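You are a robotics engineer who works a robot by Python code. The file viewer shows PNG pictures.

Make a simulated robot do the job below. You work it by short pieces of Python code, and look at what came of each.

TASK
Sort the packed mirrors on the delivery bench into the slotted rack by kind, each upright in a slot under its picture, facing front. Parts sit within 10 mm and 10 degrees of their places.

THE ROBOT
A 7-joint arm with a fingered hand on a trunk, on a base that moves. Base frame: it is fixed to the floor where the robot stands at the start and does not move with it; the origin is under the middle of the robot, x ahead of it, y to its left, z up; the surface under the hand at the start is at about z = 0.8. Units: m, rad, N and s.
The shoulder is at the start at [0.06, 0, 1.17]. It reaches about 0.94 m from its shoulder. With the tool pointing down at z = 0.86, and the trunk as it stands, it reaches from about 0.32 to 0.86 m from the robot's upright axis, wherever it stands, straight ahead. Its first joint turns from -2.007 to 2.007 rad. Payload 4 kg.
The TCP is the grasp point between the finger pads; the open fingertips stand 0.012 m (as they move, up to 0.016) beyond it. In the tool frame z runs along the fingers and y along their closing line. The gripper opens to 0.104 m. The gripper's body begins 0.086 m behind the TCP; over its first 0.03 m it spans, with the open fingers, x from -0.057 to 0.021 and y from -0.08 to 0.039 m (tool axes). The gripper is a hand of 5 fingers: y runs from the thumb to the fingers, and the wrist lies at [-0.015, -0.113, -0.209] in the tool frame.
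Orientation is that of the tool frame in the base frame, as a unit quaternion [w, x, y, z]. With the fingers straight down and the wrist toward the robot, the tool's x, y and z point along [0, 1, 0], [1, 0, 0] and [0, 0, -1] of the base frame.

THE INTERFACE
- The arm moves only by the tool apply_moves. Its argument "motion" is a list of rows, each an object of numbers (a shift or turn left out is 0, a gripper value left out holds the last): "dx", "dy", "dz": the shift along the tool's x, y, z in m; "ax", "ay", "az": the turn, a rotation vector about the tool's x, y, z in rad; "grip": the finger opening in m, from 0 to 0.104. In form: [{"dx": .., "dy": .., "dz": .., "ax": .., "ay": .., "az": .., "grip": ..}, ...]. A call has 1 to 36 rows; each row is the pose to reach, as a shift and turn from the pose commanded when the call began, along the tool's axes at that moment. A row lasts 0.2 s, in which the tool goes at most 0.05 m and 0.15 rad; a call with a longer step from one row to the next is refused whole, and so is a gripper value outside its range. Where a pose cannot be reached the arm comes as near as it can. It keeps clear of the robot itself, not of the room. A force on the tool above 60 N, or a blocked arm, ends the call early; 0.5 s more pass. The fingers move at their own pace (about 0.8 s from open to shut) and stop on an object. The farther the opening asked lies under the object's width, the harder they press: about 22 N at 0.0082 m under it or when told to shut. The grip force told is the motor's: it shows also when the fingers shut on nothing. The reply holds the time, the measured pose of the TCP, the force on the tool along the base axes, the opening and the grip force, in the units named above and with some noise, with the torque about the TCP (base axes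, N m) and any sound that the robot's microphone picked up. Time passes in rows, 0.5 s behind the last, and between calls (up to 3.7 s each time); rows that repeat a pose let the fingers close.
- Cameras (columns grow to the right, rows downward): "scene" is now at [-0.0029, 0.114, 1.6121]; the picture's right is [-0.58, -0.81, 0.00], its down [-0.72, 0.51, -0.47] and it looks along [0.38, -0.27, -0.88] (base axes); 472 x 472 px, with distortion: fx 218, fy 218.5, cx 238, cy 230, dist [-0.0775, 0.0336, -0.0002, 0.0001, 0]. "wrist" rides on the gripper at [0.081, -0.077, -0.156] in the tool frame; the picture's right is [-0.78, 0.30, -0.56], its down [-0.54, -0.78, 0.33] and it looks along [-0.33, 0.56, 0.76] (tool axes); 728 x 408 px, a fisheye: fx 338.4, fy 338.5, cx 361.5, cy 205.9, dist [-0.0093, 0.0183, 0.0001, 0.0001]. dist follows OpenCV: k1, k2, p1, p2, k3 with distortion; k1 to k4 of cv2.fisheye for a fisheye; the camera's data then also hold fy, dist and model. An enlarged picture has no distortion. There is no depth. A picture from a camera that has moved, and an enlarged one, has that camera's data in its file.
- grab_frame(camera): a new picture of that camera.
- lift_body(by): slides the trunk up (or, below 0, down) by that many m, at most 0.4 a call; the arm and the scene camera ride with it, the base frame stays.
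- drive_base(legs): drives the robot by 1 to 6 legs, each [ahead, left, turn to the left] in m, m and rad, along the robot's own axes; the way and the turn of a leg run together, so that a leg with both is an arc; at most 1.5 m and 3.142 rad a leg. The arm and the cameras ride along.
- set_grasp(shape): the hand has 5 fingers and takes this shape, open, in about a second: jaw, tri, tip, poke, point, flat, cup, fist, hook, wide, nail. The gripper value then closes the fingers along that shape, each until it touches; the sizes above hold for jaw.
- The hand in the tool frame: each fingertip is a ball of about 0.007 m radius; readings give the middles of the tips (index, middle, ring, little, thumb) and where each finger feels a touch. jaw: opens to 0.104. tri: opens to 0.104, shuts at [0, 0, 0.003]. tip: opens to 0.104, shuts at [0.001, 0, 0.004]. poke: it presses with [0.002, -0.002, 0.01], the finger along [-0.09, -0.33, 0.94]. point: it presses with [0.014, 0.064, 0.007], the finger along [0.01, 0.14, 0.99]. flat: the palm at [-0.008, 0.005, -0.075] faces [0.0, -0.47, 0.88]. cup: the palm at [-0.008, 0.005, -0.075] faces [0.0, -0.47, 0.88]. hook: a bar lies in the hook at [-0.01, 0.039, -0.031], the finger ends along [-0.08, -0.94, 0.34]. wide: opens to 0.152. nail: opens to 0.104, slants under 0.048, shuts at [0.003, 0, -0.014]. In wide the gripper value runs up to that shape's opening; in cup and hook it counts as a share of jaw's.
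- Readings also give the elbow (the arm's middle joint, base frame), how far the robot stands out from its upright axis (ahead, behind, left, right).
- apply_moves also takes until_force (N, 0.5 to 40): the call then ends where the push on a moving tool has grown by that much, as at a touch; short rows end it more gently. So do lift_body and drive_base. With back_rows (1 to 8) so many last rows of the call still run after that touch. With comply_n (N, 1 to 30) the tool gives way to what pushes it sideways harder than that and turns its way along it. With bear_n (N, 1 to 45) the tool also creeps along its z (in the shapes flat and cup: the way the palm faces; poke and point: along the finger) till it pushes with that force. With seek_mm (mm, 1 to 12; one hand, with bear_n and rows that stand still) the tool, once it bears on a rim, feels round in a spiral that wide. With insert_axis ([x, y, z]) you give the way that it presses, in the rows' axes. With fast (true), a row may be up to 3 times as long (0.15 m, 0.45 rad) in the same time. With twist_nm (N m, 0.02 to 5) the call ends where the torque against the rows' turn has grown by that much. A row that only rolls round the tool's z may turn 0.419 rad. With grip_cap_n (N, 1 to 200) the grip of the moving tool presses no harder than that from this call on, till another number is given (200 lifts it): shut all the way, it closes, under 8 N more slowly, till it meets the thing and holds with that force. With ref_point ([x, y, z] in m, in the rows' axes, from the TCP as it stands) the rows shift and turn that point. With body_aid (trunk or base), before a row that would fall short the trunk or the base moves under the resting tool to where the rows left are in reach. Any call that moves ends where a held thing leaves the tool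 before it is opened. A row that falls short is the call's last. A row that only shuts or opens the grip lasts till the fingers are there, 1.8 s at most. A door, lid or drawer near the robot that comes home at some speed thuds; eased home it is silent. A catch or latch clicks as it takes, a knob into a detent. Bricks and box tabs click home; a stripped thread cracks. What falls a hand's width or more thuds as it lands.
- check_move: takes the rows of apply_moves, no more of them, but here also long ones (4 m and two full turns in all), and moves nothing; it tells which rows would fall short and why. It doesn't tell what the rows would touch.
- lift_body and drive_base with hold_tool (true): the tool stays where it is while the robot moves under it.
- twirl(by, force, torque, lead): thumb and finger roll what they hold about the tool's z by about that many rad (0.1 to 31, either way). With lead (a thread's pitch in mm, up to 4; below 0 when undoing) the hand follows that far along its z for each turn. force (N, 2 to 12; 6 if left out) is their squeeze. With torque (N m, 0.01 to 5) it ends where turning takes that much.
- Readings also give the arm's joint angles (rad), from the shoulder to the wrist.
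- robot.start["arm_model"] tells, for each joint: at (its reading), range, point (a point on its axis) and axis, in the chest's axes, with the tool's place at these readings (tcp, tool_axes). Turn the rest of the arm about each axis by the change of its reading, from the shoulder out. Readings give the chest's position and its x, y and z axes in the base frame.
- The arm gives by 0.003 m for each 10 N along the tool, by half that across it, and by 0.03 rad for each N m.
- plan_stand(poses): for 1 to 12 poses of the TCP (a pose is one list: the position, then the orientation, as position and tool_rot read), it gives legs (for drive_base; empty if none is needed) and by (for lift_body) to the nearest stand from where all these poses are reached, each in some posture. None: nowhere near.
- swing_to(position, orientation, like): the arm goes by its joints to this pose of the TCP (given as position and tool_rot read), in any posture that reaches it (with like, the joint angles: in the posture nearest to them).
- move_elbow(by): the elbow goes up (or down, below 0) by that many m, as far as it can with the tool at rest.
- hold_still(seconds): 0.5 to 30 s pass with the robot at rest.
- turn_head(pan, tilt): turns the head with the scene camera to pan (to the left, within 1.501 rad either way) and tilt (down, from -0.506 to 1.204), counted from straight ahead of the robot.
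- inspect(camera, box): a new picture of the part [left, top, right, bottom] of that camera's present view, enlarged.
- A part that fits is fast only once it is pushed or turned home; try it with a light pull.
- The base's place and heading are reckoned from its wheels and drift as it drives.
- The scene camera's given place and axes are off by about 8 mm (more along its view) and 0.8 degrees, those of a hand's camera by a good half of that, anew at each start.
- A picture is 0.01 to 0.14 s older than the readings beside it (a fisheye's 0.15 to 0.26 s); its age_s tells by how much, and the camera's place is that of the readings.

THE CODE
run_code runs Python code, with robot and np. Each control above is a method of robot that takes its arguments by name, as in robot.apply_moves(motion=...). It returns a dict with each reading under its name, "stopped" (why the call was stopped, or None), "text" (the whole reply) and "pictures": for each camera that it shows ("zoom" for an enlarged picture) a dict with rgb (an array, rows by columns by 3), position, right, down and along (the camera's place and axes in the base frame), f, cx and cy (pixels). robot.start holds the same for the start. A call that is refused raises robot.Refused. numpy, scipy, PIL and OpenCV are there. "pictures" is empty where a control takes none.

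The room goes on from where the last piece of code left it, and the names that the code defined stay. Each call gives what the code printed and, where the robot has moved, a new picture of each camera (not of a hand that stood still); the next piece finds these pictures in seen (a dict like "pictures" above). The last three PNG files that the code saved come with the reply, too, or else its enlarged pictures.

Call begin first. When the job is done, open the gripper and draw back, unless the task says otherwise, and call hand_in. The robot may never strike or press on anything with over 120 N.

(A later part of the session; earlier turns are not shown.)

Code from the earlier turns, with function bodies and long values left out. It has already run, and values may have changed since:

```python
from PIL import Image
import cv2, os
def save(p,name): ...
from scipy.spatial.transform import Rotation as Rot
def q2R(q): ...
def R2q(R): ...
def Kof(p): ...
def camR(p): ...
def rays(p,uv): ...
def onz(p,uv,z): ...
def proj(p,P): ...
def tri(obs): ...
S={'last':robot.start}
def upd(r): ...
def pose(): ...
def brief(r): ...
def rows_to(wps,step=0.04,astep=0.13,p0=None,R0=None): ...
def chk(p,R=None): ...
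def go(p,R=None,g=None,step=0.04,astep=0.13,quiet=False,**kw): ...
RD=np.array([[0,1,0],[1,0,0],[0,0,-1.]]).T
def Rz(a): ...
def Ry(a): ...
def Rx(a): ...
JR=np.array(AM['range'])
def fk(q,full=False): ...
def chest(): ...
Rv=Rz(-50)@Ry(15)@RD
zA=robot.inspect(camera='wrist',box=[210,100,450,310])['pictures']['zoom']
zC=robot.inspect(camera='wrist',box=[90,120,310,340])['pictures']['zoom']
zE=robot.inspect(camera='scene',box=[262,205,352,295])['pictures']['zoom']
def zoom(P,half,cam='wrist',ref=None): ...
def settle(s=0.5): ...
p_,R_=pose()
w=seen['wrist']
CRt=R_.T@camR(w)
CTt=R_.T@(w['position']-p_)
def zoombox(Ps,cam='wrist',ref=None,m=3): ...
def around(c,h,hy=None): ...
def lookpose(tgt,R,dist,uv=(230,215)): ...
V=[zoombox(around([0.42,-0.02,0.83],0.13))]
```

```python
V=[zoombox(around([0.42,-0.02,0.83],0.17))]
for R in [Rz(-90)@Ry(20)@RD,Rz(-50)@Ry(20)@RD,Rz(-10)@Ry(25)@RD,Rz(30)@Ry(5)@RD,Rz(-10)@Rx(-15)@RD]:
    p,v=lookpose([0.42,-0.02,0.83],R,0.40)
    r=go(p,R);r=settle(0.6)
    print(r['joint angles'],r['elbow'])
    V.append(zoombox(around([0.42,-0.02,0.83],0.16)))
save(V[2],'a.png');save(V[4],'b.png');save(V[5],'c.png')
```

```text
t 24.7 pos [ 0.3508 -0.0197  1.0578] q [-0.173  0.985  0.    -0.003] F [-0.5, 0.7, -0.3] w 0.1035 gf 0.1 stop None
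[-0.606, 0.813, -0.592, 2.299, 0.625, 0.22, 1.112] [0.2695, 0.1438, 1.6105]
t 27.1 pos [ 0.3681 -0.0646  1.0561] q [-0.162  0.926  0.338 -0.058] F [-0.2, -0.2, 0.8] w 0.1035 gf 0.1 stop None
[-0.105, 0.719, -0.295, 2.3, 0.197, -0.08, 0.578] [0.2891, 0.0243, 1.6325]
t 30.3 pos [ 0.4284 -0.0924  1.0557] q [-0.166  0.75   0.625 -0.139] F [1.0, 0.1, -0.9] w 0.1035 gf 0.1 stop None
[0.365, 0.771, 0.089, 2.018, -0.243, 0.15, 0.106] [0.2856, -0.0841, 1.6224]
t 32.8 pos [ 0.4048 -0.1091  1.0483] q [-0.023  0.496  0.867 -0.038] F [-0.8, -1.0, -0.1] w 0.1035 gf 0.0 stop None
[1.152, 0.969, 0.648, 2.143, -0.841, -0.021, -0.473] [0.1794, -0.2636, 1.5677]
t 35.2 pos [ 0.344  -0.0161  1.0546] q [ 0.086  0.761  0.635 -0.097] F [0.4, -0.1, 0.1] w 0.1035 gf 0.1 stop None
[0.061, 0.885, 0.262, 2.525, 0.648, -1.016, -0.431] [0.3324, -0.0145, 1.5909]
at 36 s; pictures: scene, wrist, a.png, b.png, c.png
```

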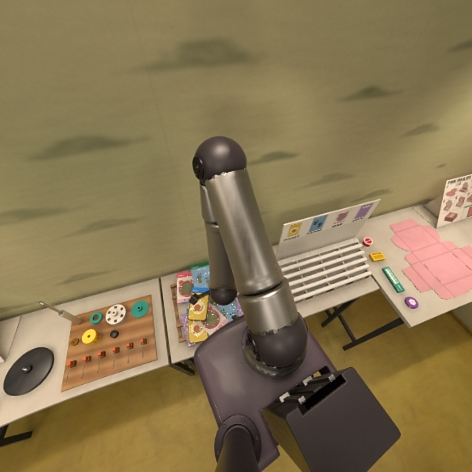

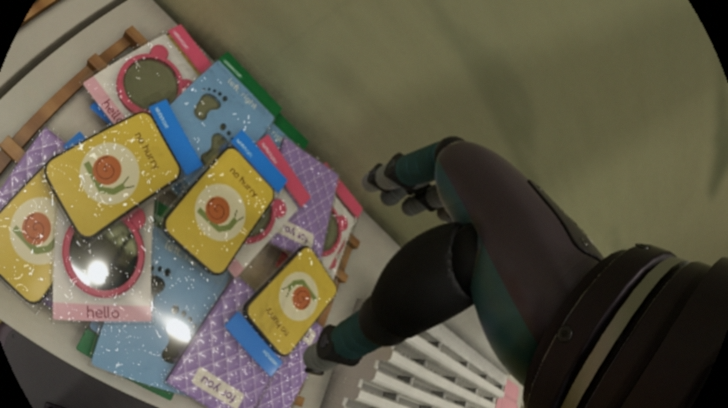

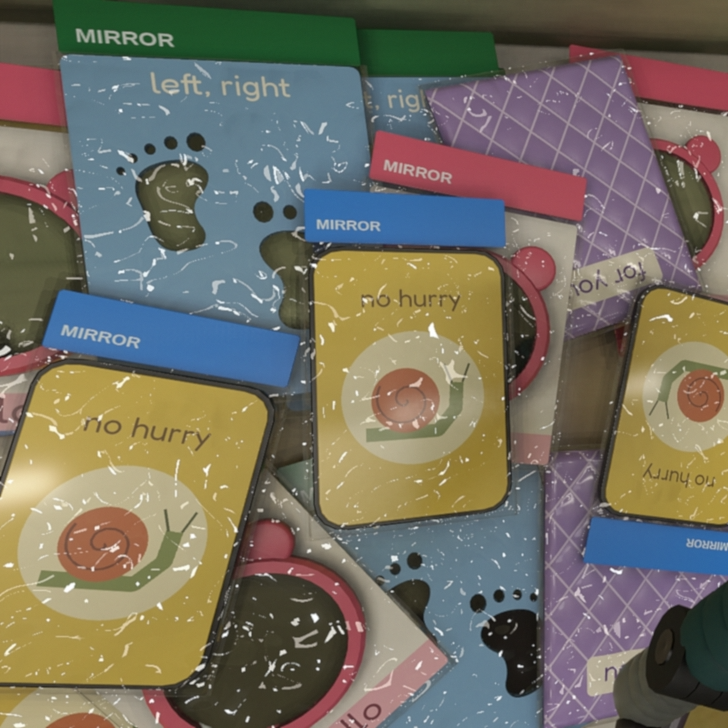

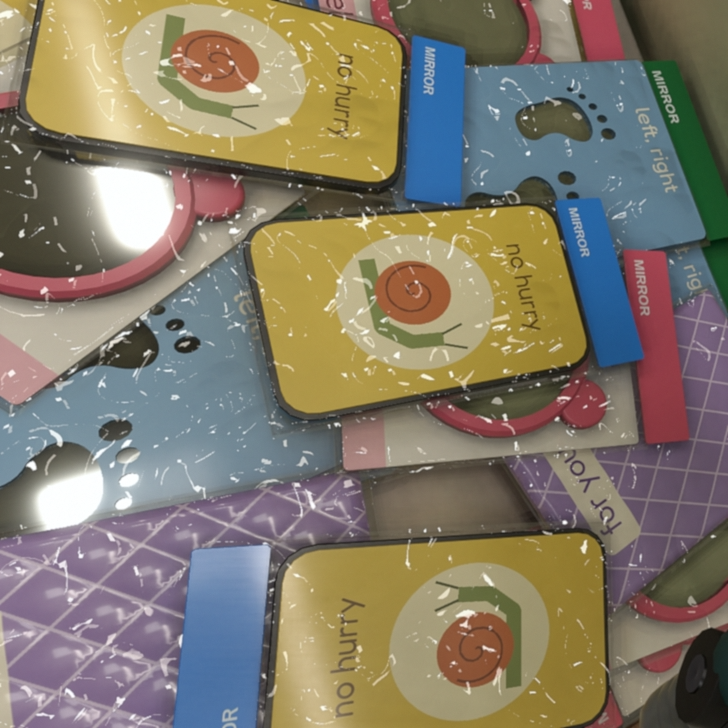

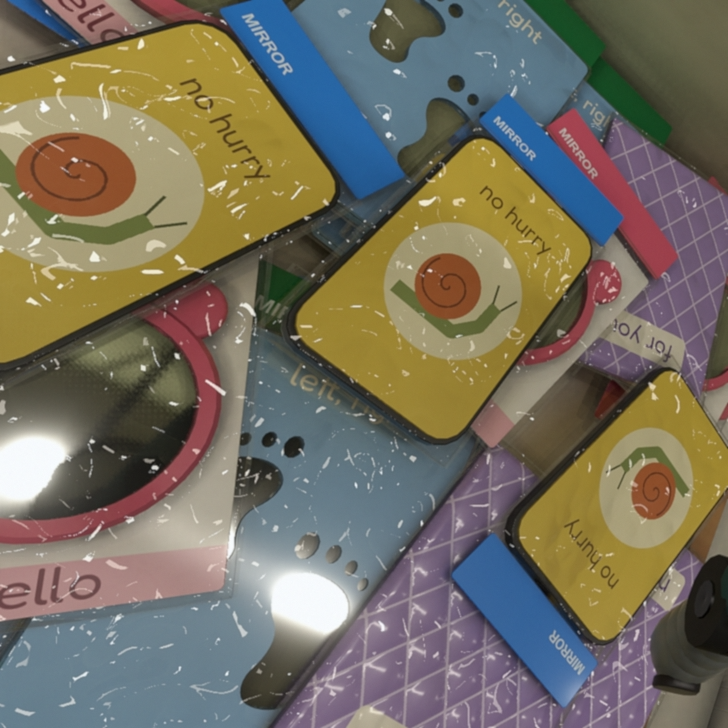

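```python
from scipy.optimize import least_squares
def ortho(p,c,half,res=0.0004,Rp=None,hy=None):
    # plane through c ; image right=Rp[:,0], image up=Rp[:,1]
    if Rp is None: Rp=np.array([[0,-1,0],[1,0,0],[0,0,1.]]).T
    hy=hy or half
    nx=int(2*half/res);ny=int(2*hy/res)
    a,b=np.meshgrid((np.arange(nx)-(nx-1)/2)*res,-(np.arange(ny)-(ny-1)/2)*res)
    P=np.array(c)+a[...,None]*Rp[:,0]+b[...,None]*Rp[:,1]
    uv=proj(p,P.reshape(-1,3)).reshape(ny,nx,2).astype(np.float32)
    im=cv2.remap(p['rgb'],uv[...,0],uv[...,1],cv2.INTER_CUBIC)
    return im,uv,P
sift=cv2.SIFT_create(nfeatures=6000,contrastThreshold=0.015)
def feats(p,c,half,res=0.0004,Rp=None,hy=None):
    im,uv,P=ortho(p,c,half,res,Rp,hy)
    H,W=p['rgb'].shape[:2]
    m=((uv[...,0]>6)&(uv[...,0]<W-6)&(uv[...,1]>6)&(uv[...,1]<H-6)).astype(np.uint8)
    k,d=sift.detectAndCompute(cv2.cvtColor(im,cv2.COLOR_RGB2GRAY),m)
    xy=np.array([q.pt for q in k],np.float32)
    u=cv2.remap(uv,xy[None,:,0],xy[None,:,1],cv2.INTER_LINEAR)[0]
    return dict(xy=xy*res,uv=u,d=d,ang=np.array([q.angle for q in k]))
def match(a,b,rad=0.02,ratio=0.75):
    D=np.sqrt(np.maximum((a['d']**2).sum(1)[:,None]+(b['d']**2).sum(1)[None]-2*a['d']@b['d'].T,0))
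    G=np.linalg.norm(a['xy'][:,None]-b['xy'][None],axis=2)
    A=np.abs((a['ang'][:,None]-b['ang'][None]+180)%360-180)
    D[(G>rad)|(A>25)]=1e4
    o=np.argsort(D,1)[:,:2];i=np.arange(len(D))
    ok=(D[i,o[:,0]]<ratio*D[i,o[:,1]])&(D[i,o[:,0]]<230)&(np.argmin(D,0)[o[:,0]]==i)
    return i[ok],o[ok,0]
F=[feats(v,[0.42,-0.02,0.84],0.2) for v in V]
M=[]
for i in range(len(V)):
    for j in range(i+1,len(V)):
        a,b=match(F[i],F[j]);M.append((i,j,F[i]['uv'][a],F[j]['uv'][b]));print(i,j,len(a),end='; ')
def adj(p,x,e=None):
    q=dict(p);Rc=camR(p)
    if 'wref' in p: Rw=camR(p['wref'])
    else: Rw=Rc
    dR=Rw@Rot.from_rotvec(x[3:6]).as_matrix()@Rw.T
    q['position']=p['position']+Rw@x[:3]
    if e is not None:
        dR=Rot.from_rotvec(e[3:6]).as_matrix()@dR;q['position']=q['position']+e[:3]
    q['right'],q['down'],q['along']=(dR@Rc).T
    return q
def epi(pa,pb,ua,ub):
    va=rays(pa,ua);vb=rays(pb,ub);n=np.cross(va,vb);n/=np.linalg.norm(n,axis=1,keepdims=True)
    return n@(pb['position']-pa['position'])
def resid(x):
    W_=[adj(v,x[:6],x[6+6*k:12+6*k]) for k,v in enumerate(V)]
    r=[epi(W_[i],W_[j],a,b)/0.0003 for i,j,a,b in M]
    return np.concatenate(r)
def resid2(x):
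    r=resid(x); r=np.sign(r)*np.sqrt(np.log1p(r**2))*0.5
    e=x[6:].reshape(-1,6)
    return np.r_[r,x[:3]/0.005,x[3:6]/0.008,(e[:,:3]/0.0005).ravel(),(e[:,3:]/0.0015).ravel()]
x=np.zeros(6+6*len(V));print('\nbefore',np.median(np.abs(resid(x)))*0.3)
s=least_squares(lambda y:resid(np.r_[y,np.zeros(6*len(V))]),np.zeros(6),loss='soft_l1');print(s.x,np.median(np.abs(s.fun))*0.3)
x[:6]=s.x
s=least_squares(resid2,x,x_scale=0.001);print(s.x.reshape(-1,6),np.median(np.abs(resid(s.x)))*0.3)
print(np.sqrt(np.diag(np.linalg.inv(s.jac.T@s.jac)))[:6])
XB=s.x.copy()
```

```text
0 1 541; 0 2 1121; 0 3 783; 0 4 391; 0 5 349; 1 2 935; 1 3 1073; 1 4 262; 1 5 311; 2 3 959; 2 4 408; 2 5 389; 3 4 338; 3 5 421; 4 5 407; 
before 1.8067356098835237
[-0.0021 -0.0012 -0.0045 -0.0157  0.0212  0.0092] 0.9493854290255088
[[-0.0008  0.0037  0.0053  0.0014  0.0092 -0.0018]
 [-0.0002  0.0003 -0.0014  0.0005  0.0005  0.0012]
 [-0.0002 -0.0004  0.0001 -0.001   0.0001  0.    ]
 [ 0.0004  0.0006  0.0001  0.0012 -0.0004  0.0004]
 [ 0.     -0.0001  0.0002 -0.0002 -0.0001 -0.0008]
 [ 0.0002  0.      0.0009  0.0006 -0.0015  0.0003]
 [-0.0003 -0.0003  0.0001 -0.0006  0.0009 -0.0017]] 0.09794855737506918
[0.0011 0.0004 0.0021 0.0018 0.0012 0.0023]
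at 36 s; pictures: none, as the robot has not moved
```

```python
XC=XB[:6].copy()
VA=[adj(v,XC,XB[6+6*k:12+6*k]) for k,v in enumerate(V)]
def tri2(pa,pb,ua,ub):
    va=rays(pa,ua);vb=rays(pb,ub);d=pb['position']-pa['position']
    c=(va*vb).sum(1);da=va@d;db=vb@d
    ta=(da-c*db)/(1-c*c);tb=(c*da-db)/(1-c*c)
    A=pa['position']+va*ta[:,None];B=pb['position']+vb*tb[:,None]
    return (A+B)/2,np.linalg.norm(A-B,axis=1),np.degrees(np.arccos(c))
PC=[]
for i,j,a,b in M:
    X,e,an=tri2(VA[i],VA[j],a,b);ok=(e<0.0003)&(an>12);PC.append(X[ok]);print(i,j,ok.sum(),np.median(an).round(),end=';')
PC=np.vstack(PC)
import matplotlib
matplotlib.use('Agg');import matplotlib.pyplot as plt
im,uv,P=ortho(VA[2],[0.42,-0.02,0.85],0.2)
fig,ax=plt.subplots(figsize=(11,10));ax.imshow(im,extent=[0.18,-0.22,0.22,0.62],alpha=0.6)
sc=ax.scatter(PC[:,1],PC[:,0],c=PC[:,2],s=8,cmap='nipy_spectral',vmin=0.81,vmax=0.88);plt.colorbar(sc);ax.set_xlim(0.18,-0.22);ax.set_ylim(0.22,0.62);plt.tight_layout();plt.savefig('a.png');plt.close()
```

```text
0 1 0 5.0;0 2 0 3.0;0 3 0 4.0;0 4 283 17.0;0 5 247 27.0;1 2 0 3.0;1 3 0 2.0;1 4 163 21.0;1 5 203 28.0;2 3 0 4.0;2 4 282 19.0;2 5 273 25.0;3 4 239 21.0;3 5 315 29.0;4 5 286 27.0;Traceback (most recent call last):
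  File "code15", line 14, in <module>
    import matplotlib
ModuleNotFoundError: No module named 'matplotlib'
at 36 s; pictures: none, as the robot has not moved
```

```python
def hmap(p,PC,c,half,res=0.0004,name='a.png',z0=0.8,cell=0.014):
    im,uv,P=ortho(p,c,half,res);im=(im*0.8).astype(np.uint8).copy();n=im.shape[0]
    px=np.c_[(c[1]-PC[:,1])/res+n/2,(c[0]-PC[:,0])/res+n/2]
    key=np.floor(px*res/cell/[1.3,0.9]).astype(int);D={}
    for k,q,z in zip(map(tuple,key),px,PC[:,2]): D.setdefault(k,[]).append((q[0],q[1],z))
    for k,l in D.items():
        l=np.array(l);i=np.argsort(l[:,2])[len(l)//2];q=l[i]
        t='%d'%round((q[2]-z0)*1000)
        cv2.putText(im,t,(int(q[0])-8,int(q[1])+5),0,0.45,(0,0,0),3);cv2.putText(im,t,(int(q[0])-8,int(q[1])+5),0,0.45,(255,255,255),1)
    Image.fromarray(im).save(name)
hmap(VA[2],PC,[0.42,-0.02,0.85],0.18)
```

```text
at 36 s; pictures: a.png
```

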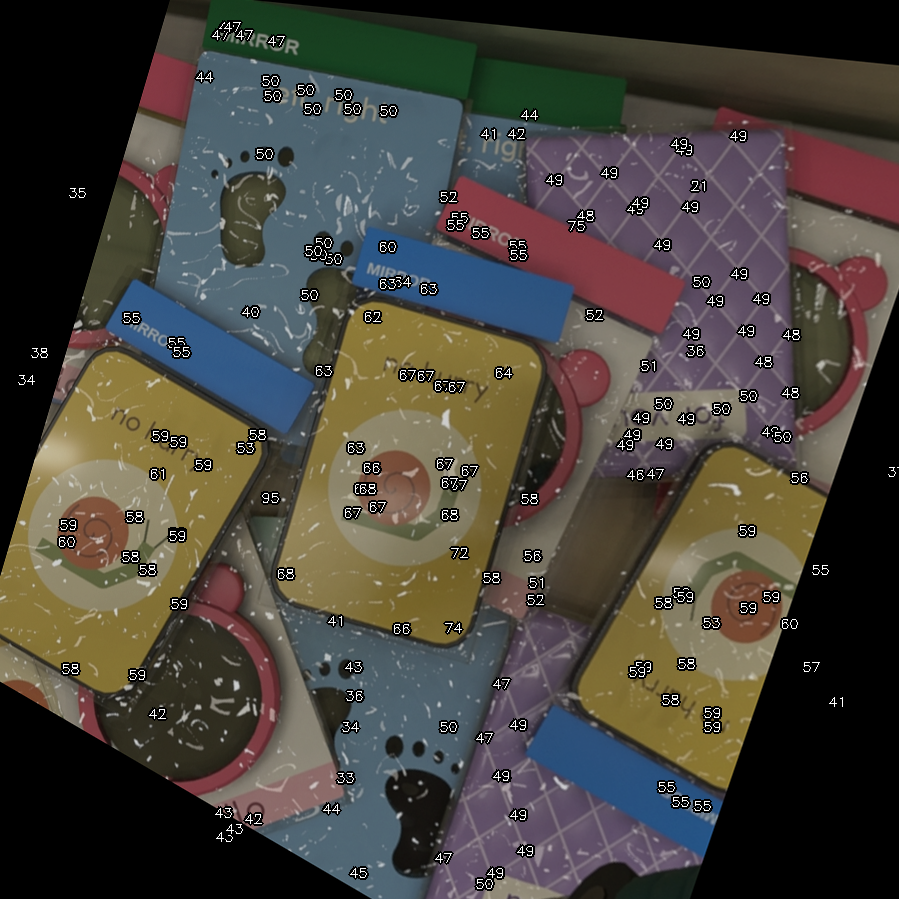

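```python
def grip(g,n=2,**kw):
    return upd(robot.apply_moves(motion=[{'grip':float(g)}]*n,**kw))
FT={}
for shp,gs in [('tri',[0.104,0.09,0.05,0.01]),('tip',[0.104,0.09,0.05,0.01]),('nail',[0.104,0.09,0.04,0.01]),('jaw',[0.104,0.09,0.07,0.05,0.03,0.01]),('wide',[0.152,0.14,0.13,0.12,0.11,0.10,0.09,0.08,0.05,0.02,0.0])]:
    upd(robot.set_grasp(shape=shp))
    for g in gs:
        r=grip(g);FT[shp,g]=np.array(r['fingertips']);print(shp,g,r['width'],(FT[shp,g]*1000).round(1).tolist())
r=grip(0.12)
```

```text
tri 0.104 0.102 [[8.5, 58.1, 3.2], [-9.9, 59.7, 4.1], [-25.0, -7.1, -54.7], [-35.8, -7.9, -62.1], [-0.5, -59.9, 2.2]]
tri 0.09 0.0897 [[8.3, 52.2, 4.1], [-9.1, 52.4, 4.4], [-25.0, -7.1, -54.7], [-35.8, -7.9, -62.1], [0.2, -52.8, 3.2]]
tri 0.05 0.0488 [[9.8, 32.1, 5.0], [-9.2, 31.5, 4.1], [-24.5, -7.9, -55.3], [-36.8, -8.0, -62.2], [-0.5, -33.0, 2.7]]
tri 0.01 0.0097 [[8.4, 11.6, 3.4], [-8.8, 10.8, 3.6], [-24.5, -6.8, -55.6], [-36.0, -8.2, -63.5], [0.7, -9.7, 1.7]]
tip 0.104 0.0989 [[0.0, 57.2, 2.1], [-8.9, -4.3, -46.8], [-24.5, -6.8, -55.6], [-37.3, -7.8, -62.4], [0.3, -58.5, 2.3]]
tip 0.09 0.0894 [[0.1, 49.0, 5.6], [-8.8, -4.7, -47.8], [-24.5, -6.8, -55.6], [-36.1, -7.8, -61.9], [-0.1, -48.9, 4.1]]
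tip 0.05 0.0494 [[0.0, 32.3, 3.8], [-9.2, -3.6, -46.5], [-24.5, -6.8, -55.6], [-37.0, -7.9, -62.2], [0.1, -34.0, 2.6]]
tip 0.01 0.0107 [[0.8, 11.6, 3.6], [-9.2, -3.6, -46.5], [-25.1, -7.2, -54.7], [-36.2, -8.2, -61.8], [0.2, -13.1, 2.5]]
nail 0.104 0.0998 [[0.6, 54.8, 4.4], [-9.2, -3.6, -46.5], [-25.1, -7.2, -54.7], [-36.2, -8.2, -61.8], [0.1, -59.4, 2.0]]
nail 0.09 0.0919 [[-0.9, 50.6, 4.7], [-9.2, -3.6, -46.5], [-25.3, -7.0, -56.1], [-36.2, -8.2, -61.8], [1.8, -51.9, 2.9]]
nail 0.04 0.0407 [[1.5, 27.2, -13.8], [-9.2, -3.6, -46.5], [-25.3, -7.0, -56.1], [-36.2, -8.2, -61.8], [1.3, -27.0, -14.7]]
nail 0.01 0.0102 [[3.9, 12.2, -13.3], [-9.2, -3.6, -46.5], [-25.1, -7.2, -55.4], [-36.2, -8.2, -61.8], [3.1, -13.2, -14.7]]
jaw 0.104 0.0973 [[6.0, 53.8, 3.5], [-11.0, 58.7, 3.3], [-27.9, 60.0, 0.2], [-43.0, 56.7, -18.9], [-1.2, -58.9, 0.6]]
jaw 0.09 0.0911 [[5.7, 51.9, 3.8], [-10.9, 52.4, 3.7], [-28.0, 52.9, 0.1], [-42.8, 53.3, -17.4], [-0.1, -53.0, 3.0]]
jaw 0.07 0.0726 [[6.6, 42.0, 3.6], [-10.8, 42.5, 4.3], [-27.7, 42.7, -0.8], [-43.4, 44.1, -13.9], [0.5, -41.5, 3.5]]
jaw 0.05 0.0497 [[6.2, 31.8, 4.5], [-10.9, 31.2, 4.5], [-26.3, 32.9, 0.3], [-43.2, 35.3, -12.0], [0.2, -33.1, 2.9]]
jaw 0.03 0.0281 [[5.8, 21.7, 4.2], [-11.0, 22.2, 4.2], [-26.7, 23.1, 0.2], [-42.9, 24.4, -11.3], [0.6, -23.5, 4.0]]
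jaw 0.01 0.0106 [[5.6, 12.3, 4.0], [-11.0, 12.0, 4.6], [-26.8, 11.5, 0.0], [-42.3, 15.4, -12.0], [-0.6, -12.2, 2.3]]
wide 0.152 0.1516 [[6.6, 81.9, -13.5], [-11.0, 83.1, -12.9], [-28.0, 83.3, -16.3], [-45.2, 77.8, -38.2], [0.4, -82.8, -15.3]]
wide 0.14 0.141 [[5.8, 76.5, -8.6], [-11.4, 77.6, -7.9], [-26.4, 76.4, -12.0], [-43.1, 73.5, -32.0], [-0.1, -78.2, -8.8]]
wide 0.13 0.1308 [[6.0, 71.4, -5.2], [-10.5, 71.4, -4.4], [-26.9, 73.7, -7.9], [-43.2, 68.9, -28.8], [0.1, -72.4, -5.9]]
wide 0.12 0.1197 [[5.0, 67.2, -2.2], [-10.7, 66.9, -0.1], [-27.0, 68.6, -4.9], [-42.9, 64.1, -24.8], [-0.2, -67.1, -3.0]]
wide 0.11 0.1106 [[5.6, 61.4, 0.7], [-10.5, 61.3, 2.5], [-26.8, 62.7, -1.1], [-43.1, 59.5, -20.5], [-0.2, -63.0, 0.0]]
wide 0.1 0.0977 [[6.1, 57.4, 3.7], [-11.6, 57.1, 3.4], [-26.5, 57.9, -0.7], [-43.5, 56.1, -17.2], [0.1, -57.2, 2.1]]
wide 0.09 0.0917 [[6.4, 48.1, 6.1], [-11.6, 51.7, 4.5], [-27.2, 52.8, 0.7], [-42.5, 53.1, -17.2], [0.1, -52.9, 3.1]]
wide 0.08 0.0803 [[6.5, 47.0, 3.4], [-10.9, 46.9, 4.7], [-27.9, 47.6, -0.1], [-42.6, 47.1, -14.6], [0.4, -47.3, 2.8]]
wide 0.05 0.0491 [[6.2, 32.1, 3.3], [-10.5, 32.4, 3.9], [-27.9, 32.7, -0.2], [-42.2, 34.4, -12.0], [-0.4, -32.0, 3.7]]
wide 0.02 0.0189 [[6.0, 16.9, 3.4], [-11.0, 16.7, 4.1], [-28.3, 17.6, 0.5], [-42.9, 19.4, -11.7], [0.5, -17.5, 2.7]]
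wide 0.0 0.0 [[9.7, -0.2, 3.0], [-9.4, 3.4, 4.0], [-28.3, 4.1, 0.0], [-42.7, 6.7, -12.0], [-0.3, 2.8, 0.0]]
at 79 s; pictures: scene, wrist
```

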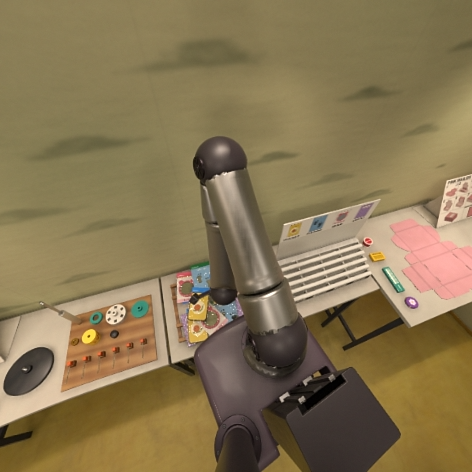

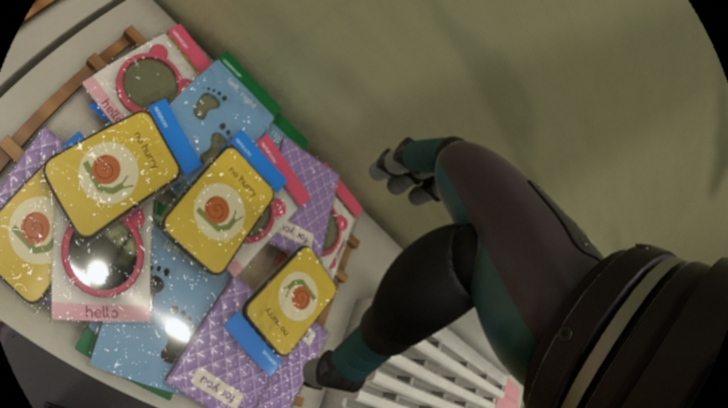

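```python
upd(robot.set_grasp(shape='jaw'));grip(0.03)
R=Rz(-70)@Ry(-30)@RD
p,v=lookpose([0.42,0.02,0.85],R,0.33,uv=(200,215));print(p,v,p+R@np.array([-0.015,-0.113,-0.209]),p+R@CTt,chk(p,R))
```

```text
[0.2935 0.0879 0.966 ] [ 0.303  -0.7009 -0.6457] [0.2102 0.273  1.0905] [0.32   0.2513 1.0631] would fall short: row 2, 3, 4 (row 2: the arm would meet the robot's body; short by 0.014 m and 0.122 rad; another posture of the arm reaches the last pose; with body_aid the robot looks for a place from which the rows are in reach)
fingertips at the last pose, as now bent (base frame): [[0.305, 0.072, 0.973], [0.29, 0.065, 0.974], [0.274, 0.059, 0.979], [0.258, 0.058, 0.99], [0.289, 0.101, 0.957]]
at 81 s; pictures: scene, wrist
```

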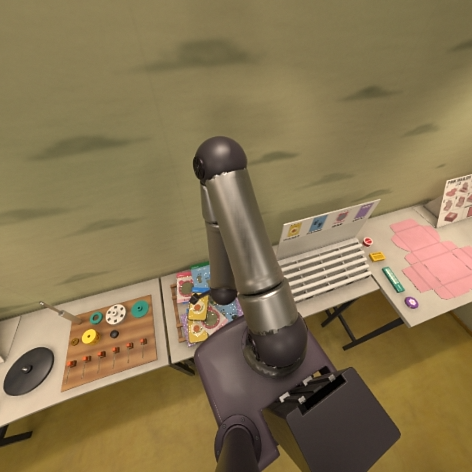

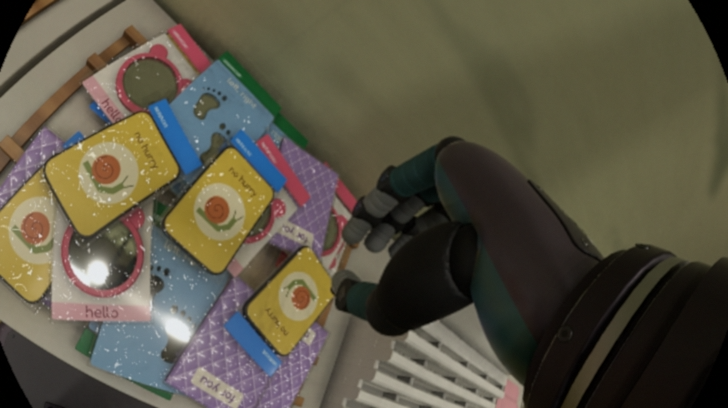

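```python
def ik(p,R,qi,iters=80):
    q=np.array(qi,float);mid=JR.mean(1);hw=(JR[:,1]-JR[:,0])/2
    for it in range(iters):
        pp,RR,pts,axs=fk(q,True)
        e=np.r_[p-pp,0.3*Rot.from_matrix(R@RR.T).as_rotvec()]
        J=np.vstack([np.cross(axs,pp-pts).T,0.3*axs.T])
        Ji=J.T@np.linalg.inv(J@J.T+1e-4*np.eye(6))
        u=(q-mid)/hw;dq=Ji@e-(np.eye(7)-Ji@J)@(u**3)*0.2*(it<iters-10)
        q=np.clip(q+dq*min(1,0.3/(np.abs(dq).max()+1e-9)),JR[:,0],JR[:,1])
        if np.linalg.norm(e)<1e-4 and np.abs(dq).max()<3e-3: break
    return q,np.linalg.norm(e),np.minimum(q-JR[:,0],JR[:,1]-q).min()
BR=Rz(-11.3)
RP=Rz(-90)@RD; RH=Ry(-90)@RP
print(RP,RH)
tests=[([0.52,0.13,0.84],BR@RP),([0.33,0.13,0.84],BR@RP),([0.48,-0.15,0.84],BR@RP),([0.3,-0.15,0.84],BR@RP),([0.3,-0.15,0.84],Rz(170)@BR@RP),
       ([0.35,-0.34,1.02],BR@RH),([0.22,-0.31,0.93],BR@RH),([0.27,-0.68,1.02],BR@RH),([0.15,-0.66,0.93],BR@RH),([0.27,-0.68,1.08],BR@RD)]
for bx,by in [(-0.15,-0.1),(-0.22,-0.05),(-0.25,-0.12),(-0.3,-0.05),(-0.2,0.0)]:
  for cz in [1.2,1.35]:
    out=[]
    for p,R in tests:
        q,e,m=ik(BR.T@(np.array(p)-[bx,by,cz]),BR.T@R,[0,0.9,0,1.7,0,0,0]);out.append('%.3f/%.2f'%(e,m))
    print(bx,by,cz,out)
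```

```text
[[ 1.  0.  0.]
 [ 0. -1.  0.]
 [ 0.  0. -1.]] [[ 0.  0.  1.]
 [ 0. -1.  0.]
 [ 1.  0. -0.]]
-0.15 -0.1 1.2 ['0.235/0.00', '0.000/0.61', '0.000/0.92', '0.000/0.82', '0.000/0.80', '0.000/0.12', '0.000/0.21', '0.000/0.75', '0.000/0.59', '0.000/0.79']
-0.15 -0.1 1.35 ['0.423/0.00', '0.000/0.70', '0.000/0.67', '0.000/0.89', '0.000/0.96', '0.000/0.33', '0.000/0.19', '0.000/0.72', '0.000/0.61', '0.000/0.72']
-0.22 -0.05 1.2 ['0.366/0.00', '0.000/0.70', '0.000/0.58', '0.000/1.02', '0.000/1.06', '0.000/0.37', '0.000/0.31', '0.000/0.77', '0.000/0.67', '0.000/0.24']
-0.22 -0.05 1.35 ['0.515/0.00', '0.000/0.66', '0.174/0.00', '0.000/0.90', '0.000/0.90', '0.000/0.40', '0.000/0.31', '0.000/0.82', '0.000/0.71', '0.000/0.30']
-0.25 -0.12 1.2 ['0.491/0.00', '0.000/0.47', '0.037/0.00', '0.000/0.95', '0.000/1.12', '0.000/0.47', '0.000/0.26', '0.000/0.85', '0.000/0.69', '0.000/0.74']
-0.25 -0.12 1.35 ['0.612/0.00', '0.155/0.00', '0.323/0.00', '0.000/0.89', '0.000/0.90', '0.000/0.26', '0.000/0.25', '0.000/0.85', '0.000/0.72', '0.000/0.76']
-0.3 -0.05 1.2 ['0.532/0.00', '0.000/0.50', '0.322/0.00', '0.000/1.05', '0.000/1.18', '0.000/0.55', '0.000/0.35', '0.000/0.86', '0.000/0.75', '0.254/0.00']
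-0.3 -0.05 1.35 ['0.646/0.00', '0.186/0.00', '0.513/0.00', '0.000/0.86', '0.000/0.86', '0.000/0.51', '0.000/0.36', '0.000/0.59', '0.000/0.67', '0.245/0.00']
-0.2 0.0 1.2 ['0.265/0.00', '0.000/0.75', '0.000/0.74', '0.000/1.00', '0.000/0.96', '0.000/0.48', '0.000/0.34', '0.000/0.71', '0.000/0.66', '0.234/0.00']
-0.2 0.0 1.35 ['0.444/0.00', '0.000/0.84', '0.000/0.12', '0.000/0.90', '0.000/0.90', '0.000/0.48', '0.000/0.35', '0.000/0.64', '0.000/0.57', '0.207/0.00']
at 81 s; pictures: none, as the robot has not moved
```

```python
r=upd(robot.drive_base(legs=[[-0.14,0,0]]));brief(r);print(r['robot x, y, heading'])
R=Rz(-40)@Ry(-35)@RD
p,v=lookpose([0.40,0.02,0.85],R,0.33,uv=(220,215));print(p,v,p+R@np.array([-0.015,-0.113,-0.209]),p+R@CTt,chk(p,R))
```

```text
t 82.7 pos [ 0.2054 -0.0157  1.0535] q [ 0.085  0.761  0.636 -0.098] F [0.0, 0.8, 0.3] w 0.0269 gf 0.1 stop None
[-0.1393, 0.0007, 0.001]
[0.255  0.0384 0.9478] [ 0.6357 -0.5402 -0.5514] [0.0826 0.1635 1.0542] [0.1902 0.1983 1.032 ] every row is in reach
fingertips at the last pose, as now bent (base frame): [[0.272, 0.03, 0.957], [0.261, 0.017, 0.958], [0.249, 0.005, 0.962], [0.235, -0.002, 0.972], [0.24, 0.049, 0.934]]
at 83 s; pictures: scene, wrist
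```

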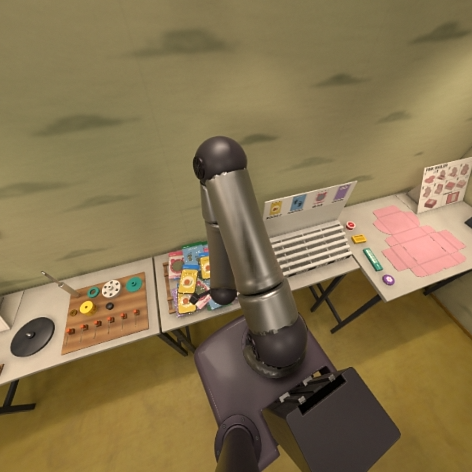

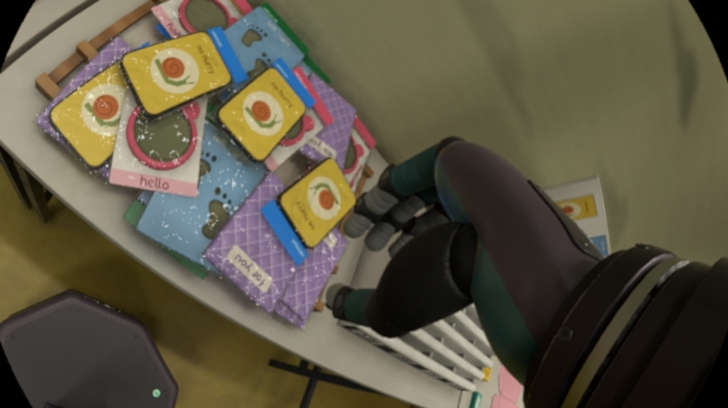

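```python
R=Rz(-45)@Ry(-50)@RD
p,v=lookpose([0.38,0.03,0.845],R,0.33,uv=(220,215));print(p,v,p+R@np.array([-0.015,-0.113,-0.209]),p+R@CTt,chk(p,R))
r=go(p,R);settle()
zl=zoombox(around([0.38,0.03,0.845],0.12));save(zl,'a.png')
zl2=zoombox(around([0.33,0.10,0.845],0.06));save(zl2,'b.png')
```

```text
[0.2222 0.0759 0.9077] [ 0.6671 -0.6743 -0.3167] [0.047  0.2299 0.9555] [0.1599 0.2525 0.9495] would fall short: row 2, 3, 4 (row 2: the arm would meet the robot's body; short by 0.04 m and 0.227 rad; another posture of the arm reaches the last pose; with body_aid the robot looks for a place from which the rows are in reach)
fingertips at the last pose, as now bent (base frame): [[0.237, 0.068, 0.922], [0.224, 0.056, 0.923], [0.21, 0.046, 0.926], [0.194, 0.041, 0.935], [0.211, 0.085, 0.89]]
t 84.3 pos [0.2074 0.0081 1.0157] q [ 0.173  0.798  0.576 -0.029] F [0.0, -0.7, -0.4] w 0.0269 gf 0.1 stop None
at 85 s; pictures: scene, wrist, a.png, b.png
```

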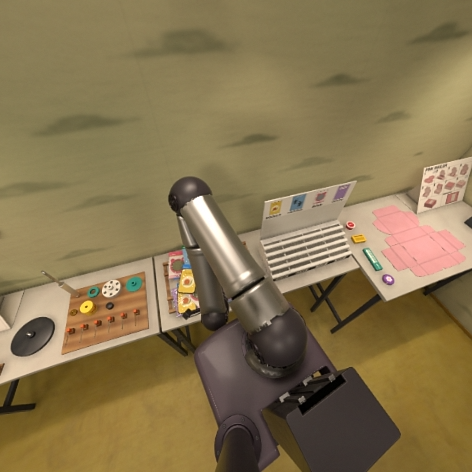

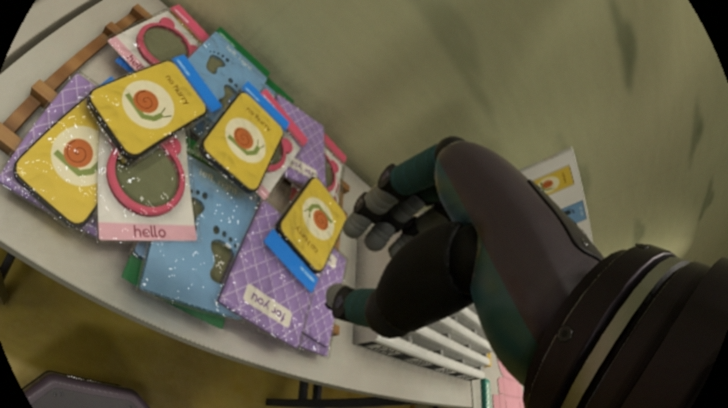

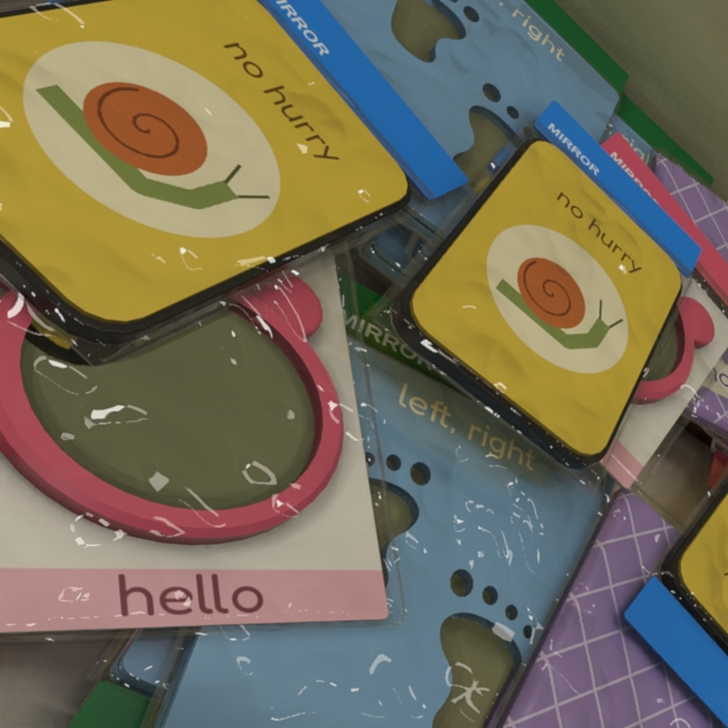

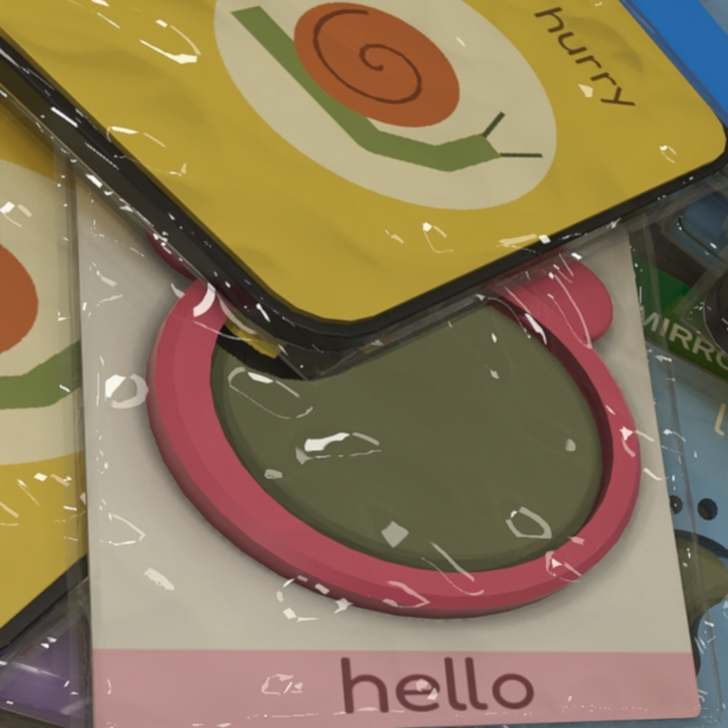

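```python
WR=np.array([-0.015,-0.113,-0.209])
def okpath(wps):
    rows=rows_to(wps,step=0.05,astep=0.15)
    if len(rows)>36: rows=rows_to(wps,step=0.12,astep=0.3)
    t=robot.check_move(motion=rows)['text']
    return t.startswith('every row'),t.split('\n')[0]
def path(wps,step=0.04,astep=0.13,quiet=False,check=True,**kw):
    if check:
        ok,t=okpath(wps)
        if not ok: raise RuntimeError(t)
    rows=rows_to(wps,step,astep)
    if len(rows)<=36: r=upd(robot.apply_moves(motion=rows,**kw))
    else:
        for wp in wps:
            r=go(wp[0],wp[1] if len(wp)>1 else None,wp[2] if len(wp)>2 else None,step,astep,True,**kw)
            if r['stopped']: break
    if not quiet or r['stopped']: brief(r)
    if 'out of reach' in r['text']: print([l for l in r['text'].split('\n') if 'out of reach' in l])
    return r
def mv(p,R=None,g=None,**kw): return path([(p,R,g)],**kw)
R=Rz(-55)@Ry(18)@RD
p,v=lookpose([0.27,-0.36,0.88],R,0.36);print(p,v,p+R@WR,p+R@CTt)
path([([0.28,-0.05,1.1],R),(p,R)]);settle()
RV=[zoombox(around([0.28,-0.37,0.88],0.13))];save(RV[-1],'a.png')
```

```text
[ 0.2108 -0.3974  1.0664] [ 0.0196 -0.0807 -0.9965] [ 0.1739 -0.3708  1.3001] [ 0.2629 -0.331   1.2388]
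t 89.4 pos [ 0.2071 -0.3941  1.0633] q [-0.152  0.943  0.294 -0.045] F [-0.3, 0.5, 0.0] w 0.0269 gf 0.1 stop None
at 90 s; pictures: scene, wrist, a.png
```

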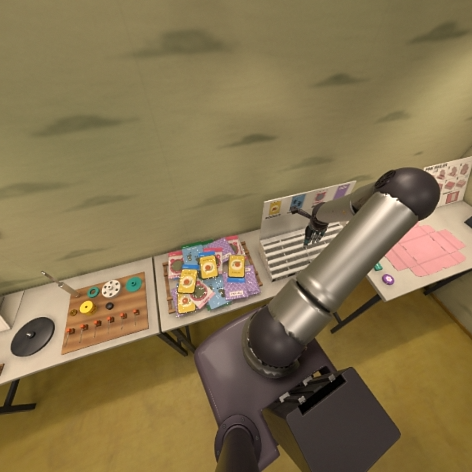

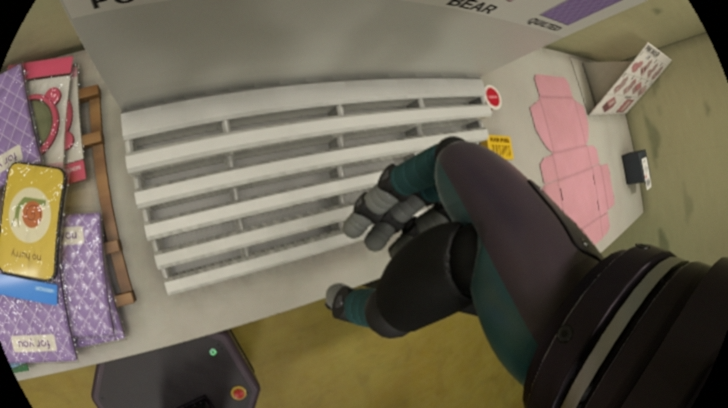

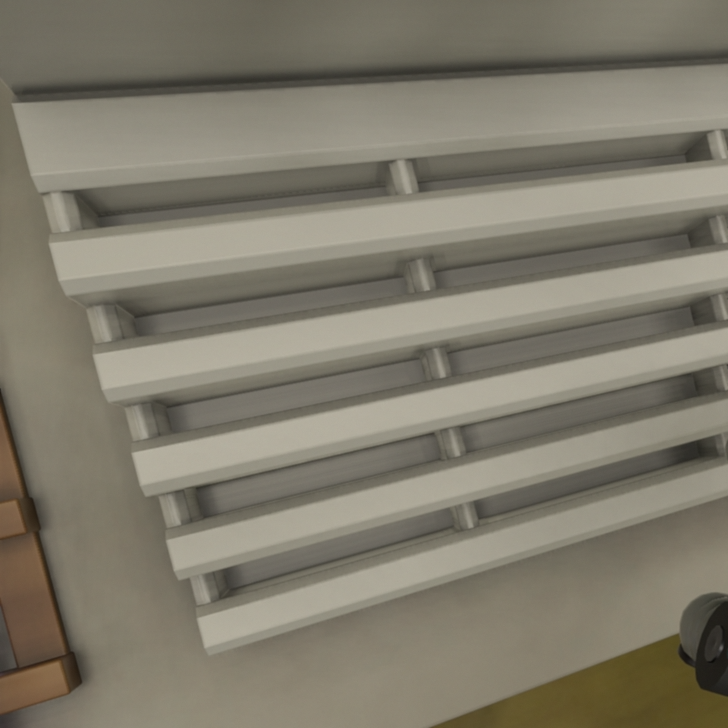

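```python
p,v=lookpose([0.23,-0.62,0.88],R,0.36)
mv(p+[-0.02,0,0],R);settle()
RV.append(zoombox(around([0.23,-0.64,0.88],0.13)));save(RV[-1],'a.png')
RV.append(zoombox(around([0.26,-0.45,0.88],0.09)))
R2=Rz(-70)@Ry(-30)@RD
p,v=lookpose([0.29,-0.28,0.87],R2,0.36,uv=(200,215));print(p,v,p+R2@WR,p+R2@CTt)
path([([0.2,-0.35,1.1],R),([0.25,-0.15,1.1],R),(p,R2)]);settle()
RV.append(zoombox(around([0.29,-0.28,0.87],0.11)));save(RV[-1],'b.png')
```

```text
Traceback (most recent call last):
  File "code23", line 3, in <module>
    mv(p+[-0.02,0,0],R);settle()
    ~~^^^^^^^^^^^^^^^^^
  File "code22", line 21, in mv
    def mv(p,R=None,g=None,**kw): return path([(p,R,g)],**kw)
                                         ~~~~^^^^^^^^^^^^^^^^
  File "code22", line 11, in path
    if not ok: raise RuntimeError(t)
               ^^^^^^^^^^^^^^^^^^^^^
RuntimeError: would fall short: row 6 (row 6: joint 7 at its end (1 is at the shoulder); short by 0.028 m and 0.0 rad; another posture of the arm reaches the last pose; with body_aid the robot looks for a place from which the rows are in reach)
at 90 s; pictures: scene, wrist
```

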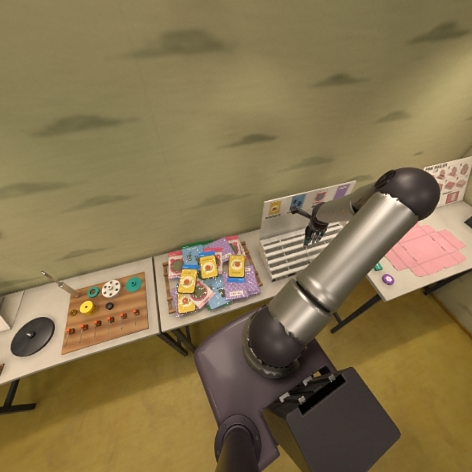

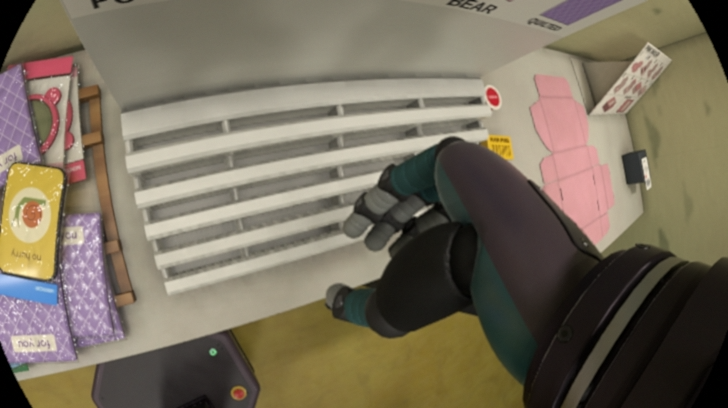

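```python
print(S['last']['joint angles'],S['last']['elbow'])
def ikw(p,R,qi):
    cp,cR=chest(); return ik(cR.T@(np.array(p)-cp),cR.T@R,qi)
p0,R0=pose()
for qi in [[0.7,0.9,0,1.7,0,0,0],S['last']['joint angles']]:
    print(ikw(p0,R0,qi))
```

```text
[1.374, 0.946, 0.52, 1.74, 1.997, -0.4, -2.243] [-0.0244, -0.2794, 1.5756]
(array([ 0.9626,  0.8597, -0.0105,  1.7434,  0.052 ,  0.2096, -0.047 ]), np.float64(1.7110481917371613e-05), np.float64(0.9095246035928941))
(array([ 1.5016,  1.0234,  0.7119,  1.7431,  1.7892, -0.5324, -2.1336]), np.float64(2.680037513196259e-06), np.float64(0.4531649414951733))
at 90 s; pictures: none, as the robot has not moved
```

```python
def fkw(q,full=False):
    cp,cR=chest();o=fk(q,True);return cp+cR@o[0],cR@o[1],cp+o[2]@cR.T
def swingpath(q1):
    qa=np.array(S['last']['joint angles']);out=[]
    for t in np.linspace(0,1,9):
        p,R,pts=fkw(qa+(q1-qa)*t);out.append(np.r_[p,p+R@CTt,pts[3]])
    return np.array(out)
def swing(p,R,q):
    r=upd(robot.swing_to(position=[float(x) for x in p],orientation=R2q(R),like=[float(x) for x in q]));brief(r);print(r['joint angles']);return r
pt=np.array([0.17,-0.40,1.12])
q,e,m=ikw(pt,R,[0.7,0.9,0,1.7,0,0,0]);print(q,e,m);print(swingpath(q))
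```

```text
[ 0.9574  0.6995 -0.1147  1.8217  0.3249  0.305  -0.3653] 1.9038744990689323e-05 0.8311702635070239
[[ 0.2043 -0.3968  1.0627  0.2568 -0.3319  1.2355 -0.0259 -0.2808  1.5745]
 [ 0.21   -0.4193  1.0691  0.2565 -0.3382  1.2367 -0.0131 -0.2713  1.5831]
 [ 0.2179 -0.4329  1.0781  0.2555 -0.341   1.2423 -0.0012 -0.2609  1.5916]
 [ 0.2251 -0.4378  1.0875  0.2534 -0.3406  1.2506  0.0097 -0.2498  1.5999]
 [ 0.2286 -0.4351  1.0957  0.2498 -0.3382  1.26    0.0196 -0.2381  1.6079]
 [ 0.2259 -0.4273  1.1023  0.2447 -0.3352  1.2696  0.0284 -0.2258  1.6157]
 [ 0.2154 -0.4171  1.1076  0.2383 -0.3328  1.2785  0.0361 -0.2131  1.6233]
 [ 0.1966 -0.4072  1.1129  0.2308 -0.3321  1.2861  0.0427 -0.2     1.6307]
 [ 0.17   -0.4     1.12    0.2221 -0.3336  1.2923  0.0481 -0.1866  1.6378]]
at 90 s; pictures: none, as the robot has not moved
```

```python
swing(pt,R,q)
p,v=lookpose([0.23,-0.62,0.88],R,0.37)
r=mv(p+[-0.02,0,0],R);settle();print(r['joint angles'])
RV.append(zoombox(around([0.23,-0.64,0.88],0.13)));save(RV[-1],'a.png')
RV.append(zoombox(around([0.26,-0.45,0.88],0.08)))
R2=Rz(-70)@Ry(-30)@RD
p,v=lookpose([0.29,-0.28,0.87],R2,0.36,uv=(200,215));print(p,v,p+R2@WR,p+R2@CTt)
r=path([([0.2,-0.35,1.1],R),([0.25,-0.15,1.1],R),(p,R2)]);settle();print(r['joint angles'])
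RV.append(zoombox(around([0.29,-0.28,0.87],0.11)));save(RV[-1],'b.png')
```

```text
t 92.8 pos [ 0.1695 -0.3988  1.12  ] q [-0.149  0.942  0.297 -0.047] F [1.2, -0.3, 0.0] w 0.0269 gf 0.1 stop None
[0.958, 0.703, -0.119, 1.82, 0.34, 0.305, -0.382]
t 94.8 pos [ 0.1504 -0.6576  1.077 ] q [-0.151  0.941  0.298 -0.048] F [0.4, -0.5, -0.2] w 0.0269 gf 0.1 stop None
[1.232, 1.33, -0.127, 0.667, 0.288, 0.846, -0.442]
[ 0.1544 -0.191   1.0054] [ 0.303  -0.7009 -0.6457] [ 0.0711 -0.006   1.1299] [ 0.1809 -0.0277  1.1025]
t 100.8 pos [ 0.1556 -0.191   1.005 ] q [0.255 0.951 0.168 0.045] F [-0.2, 0.8, -0.5] w 0.0269 gf 0.0 stop None
[-0.218, 1.449, -0.152, 2.299, 1.121, -1.21, 0.67]
at 101 s; pictures: scene, wrist, a.png, b.png
```

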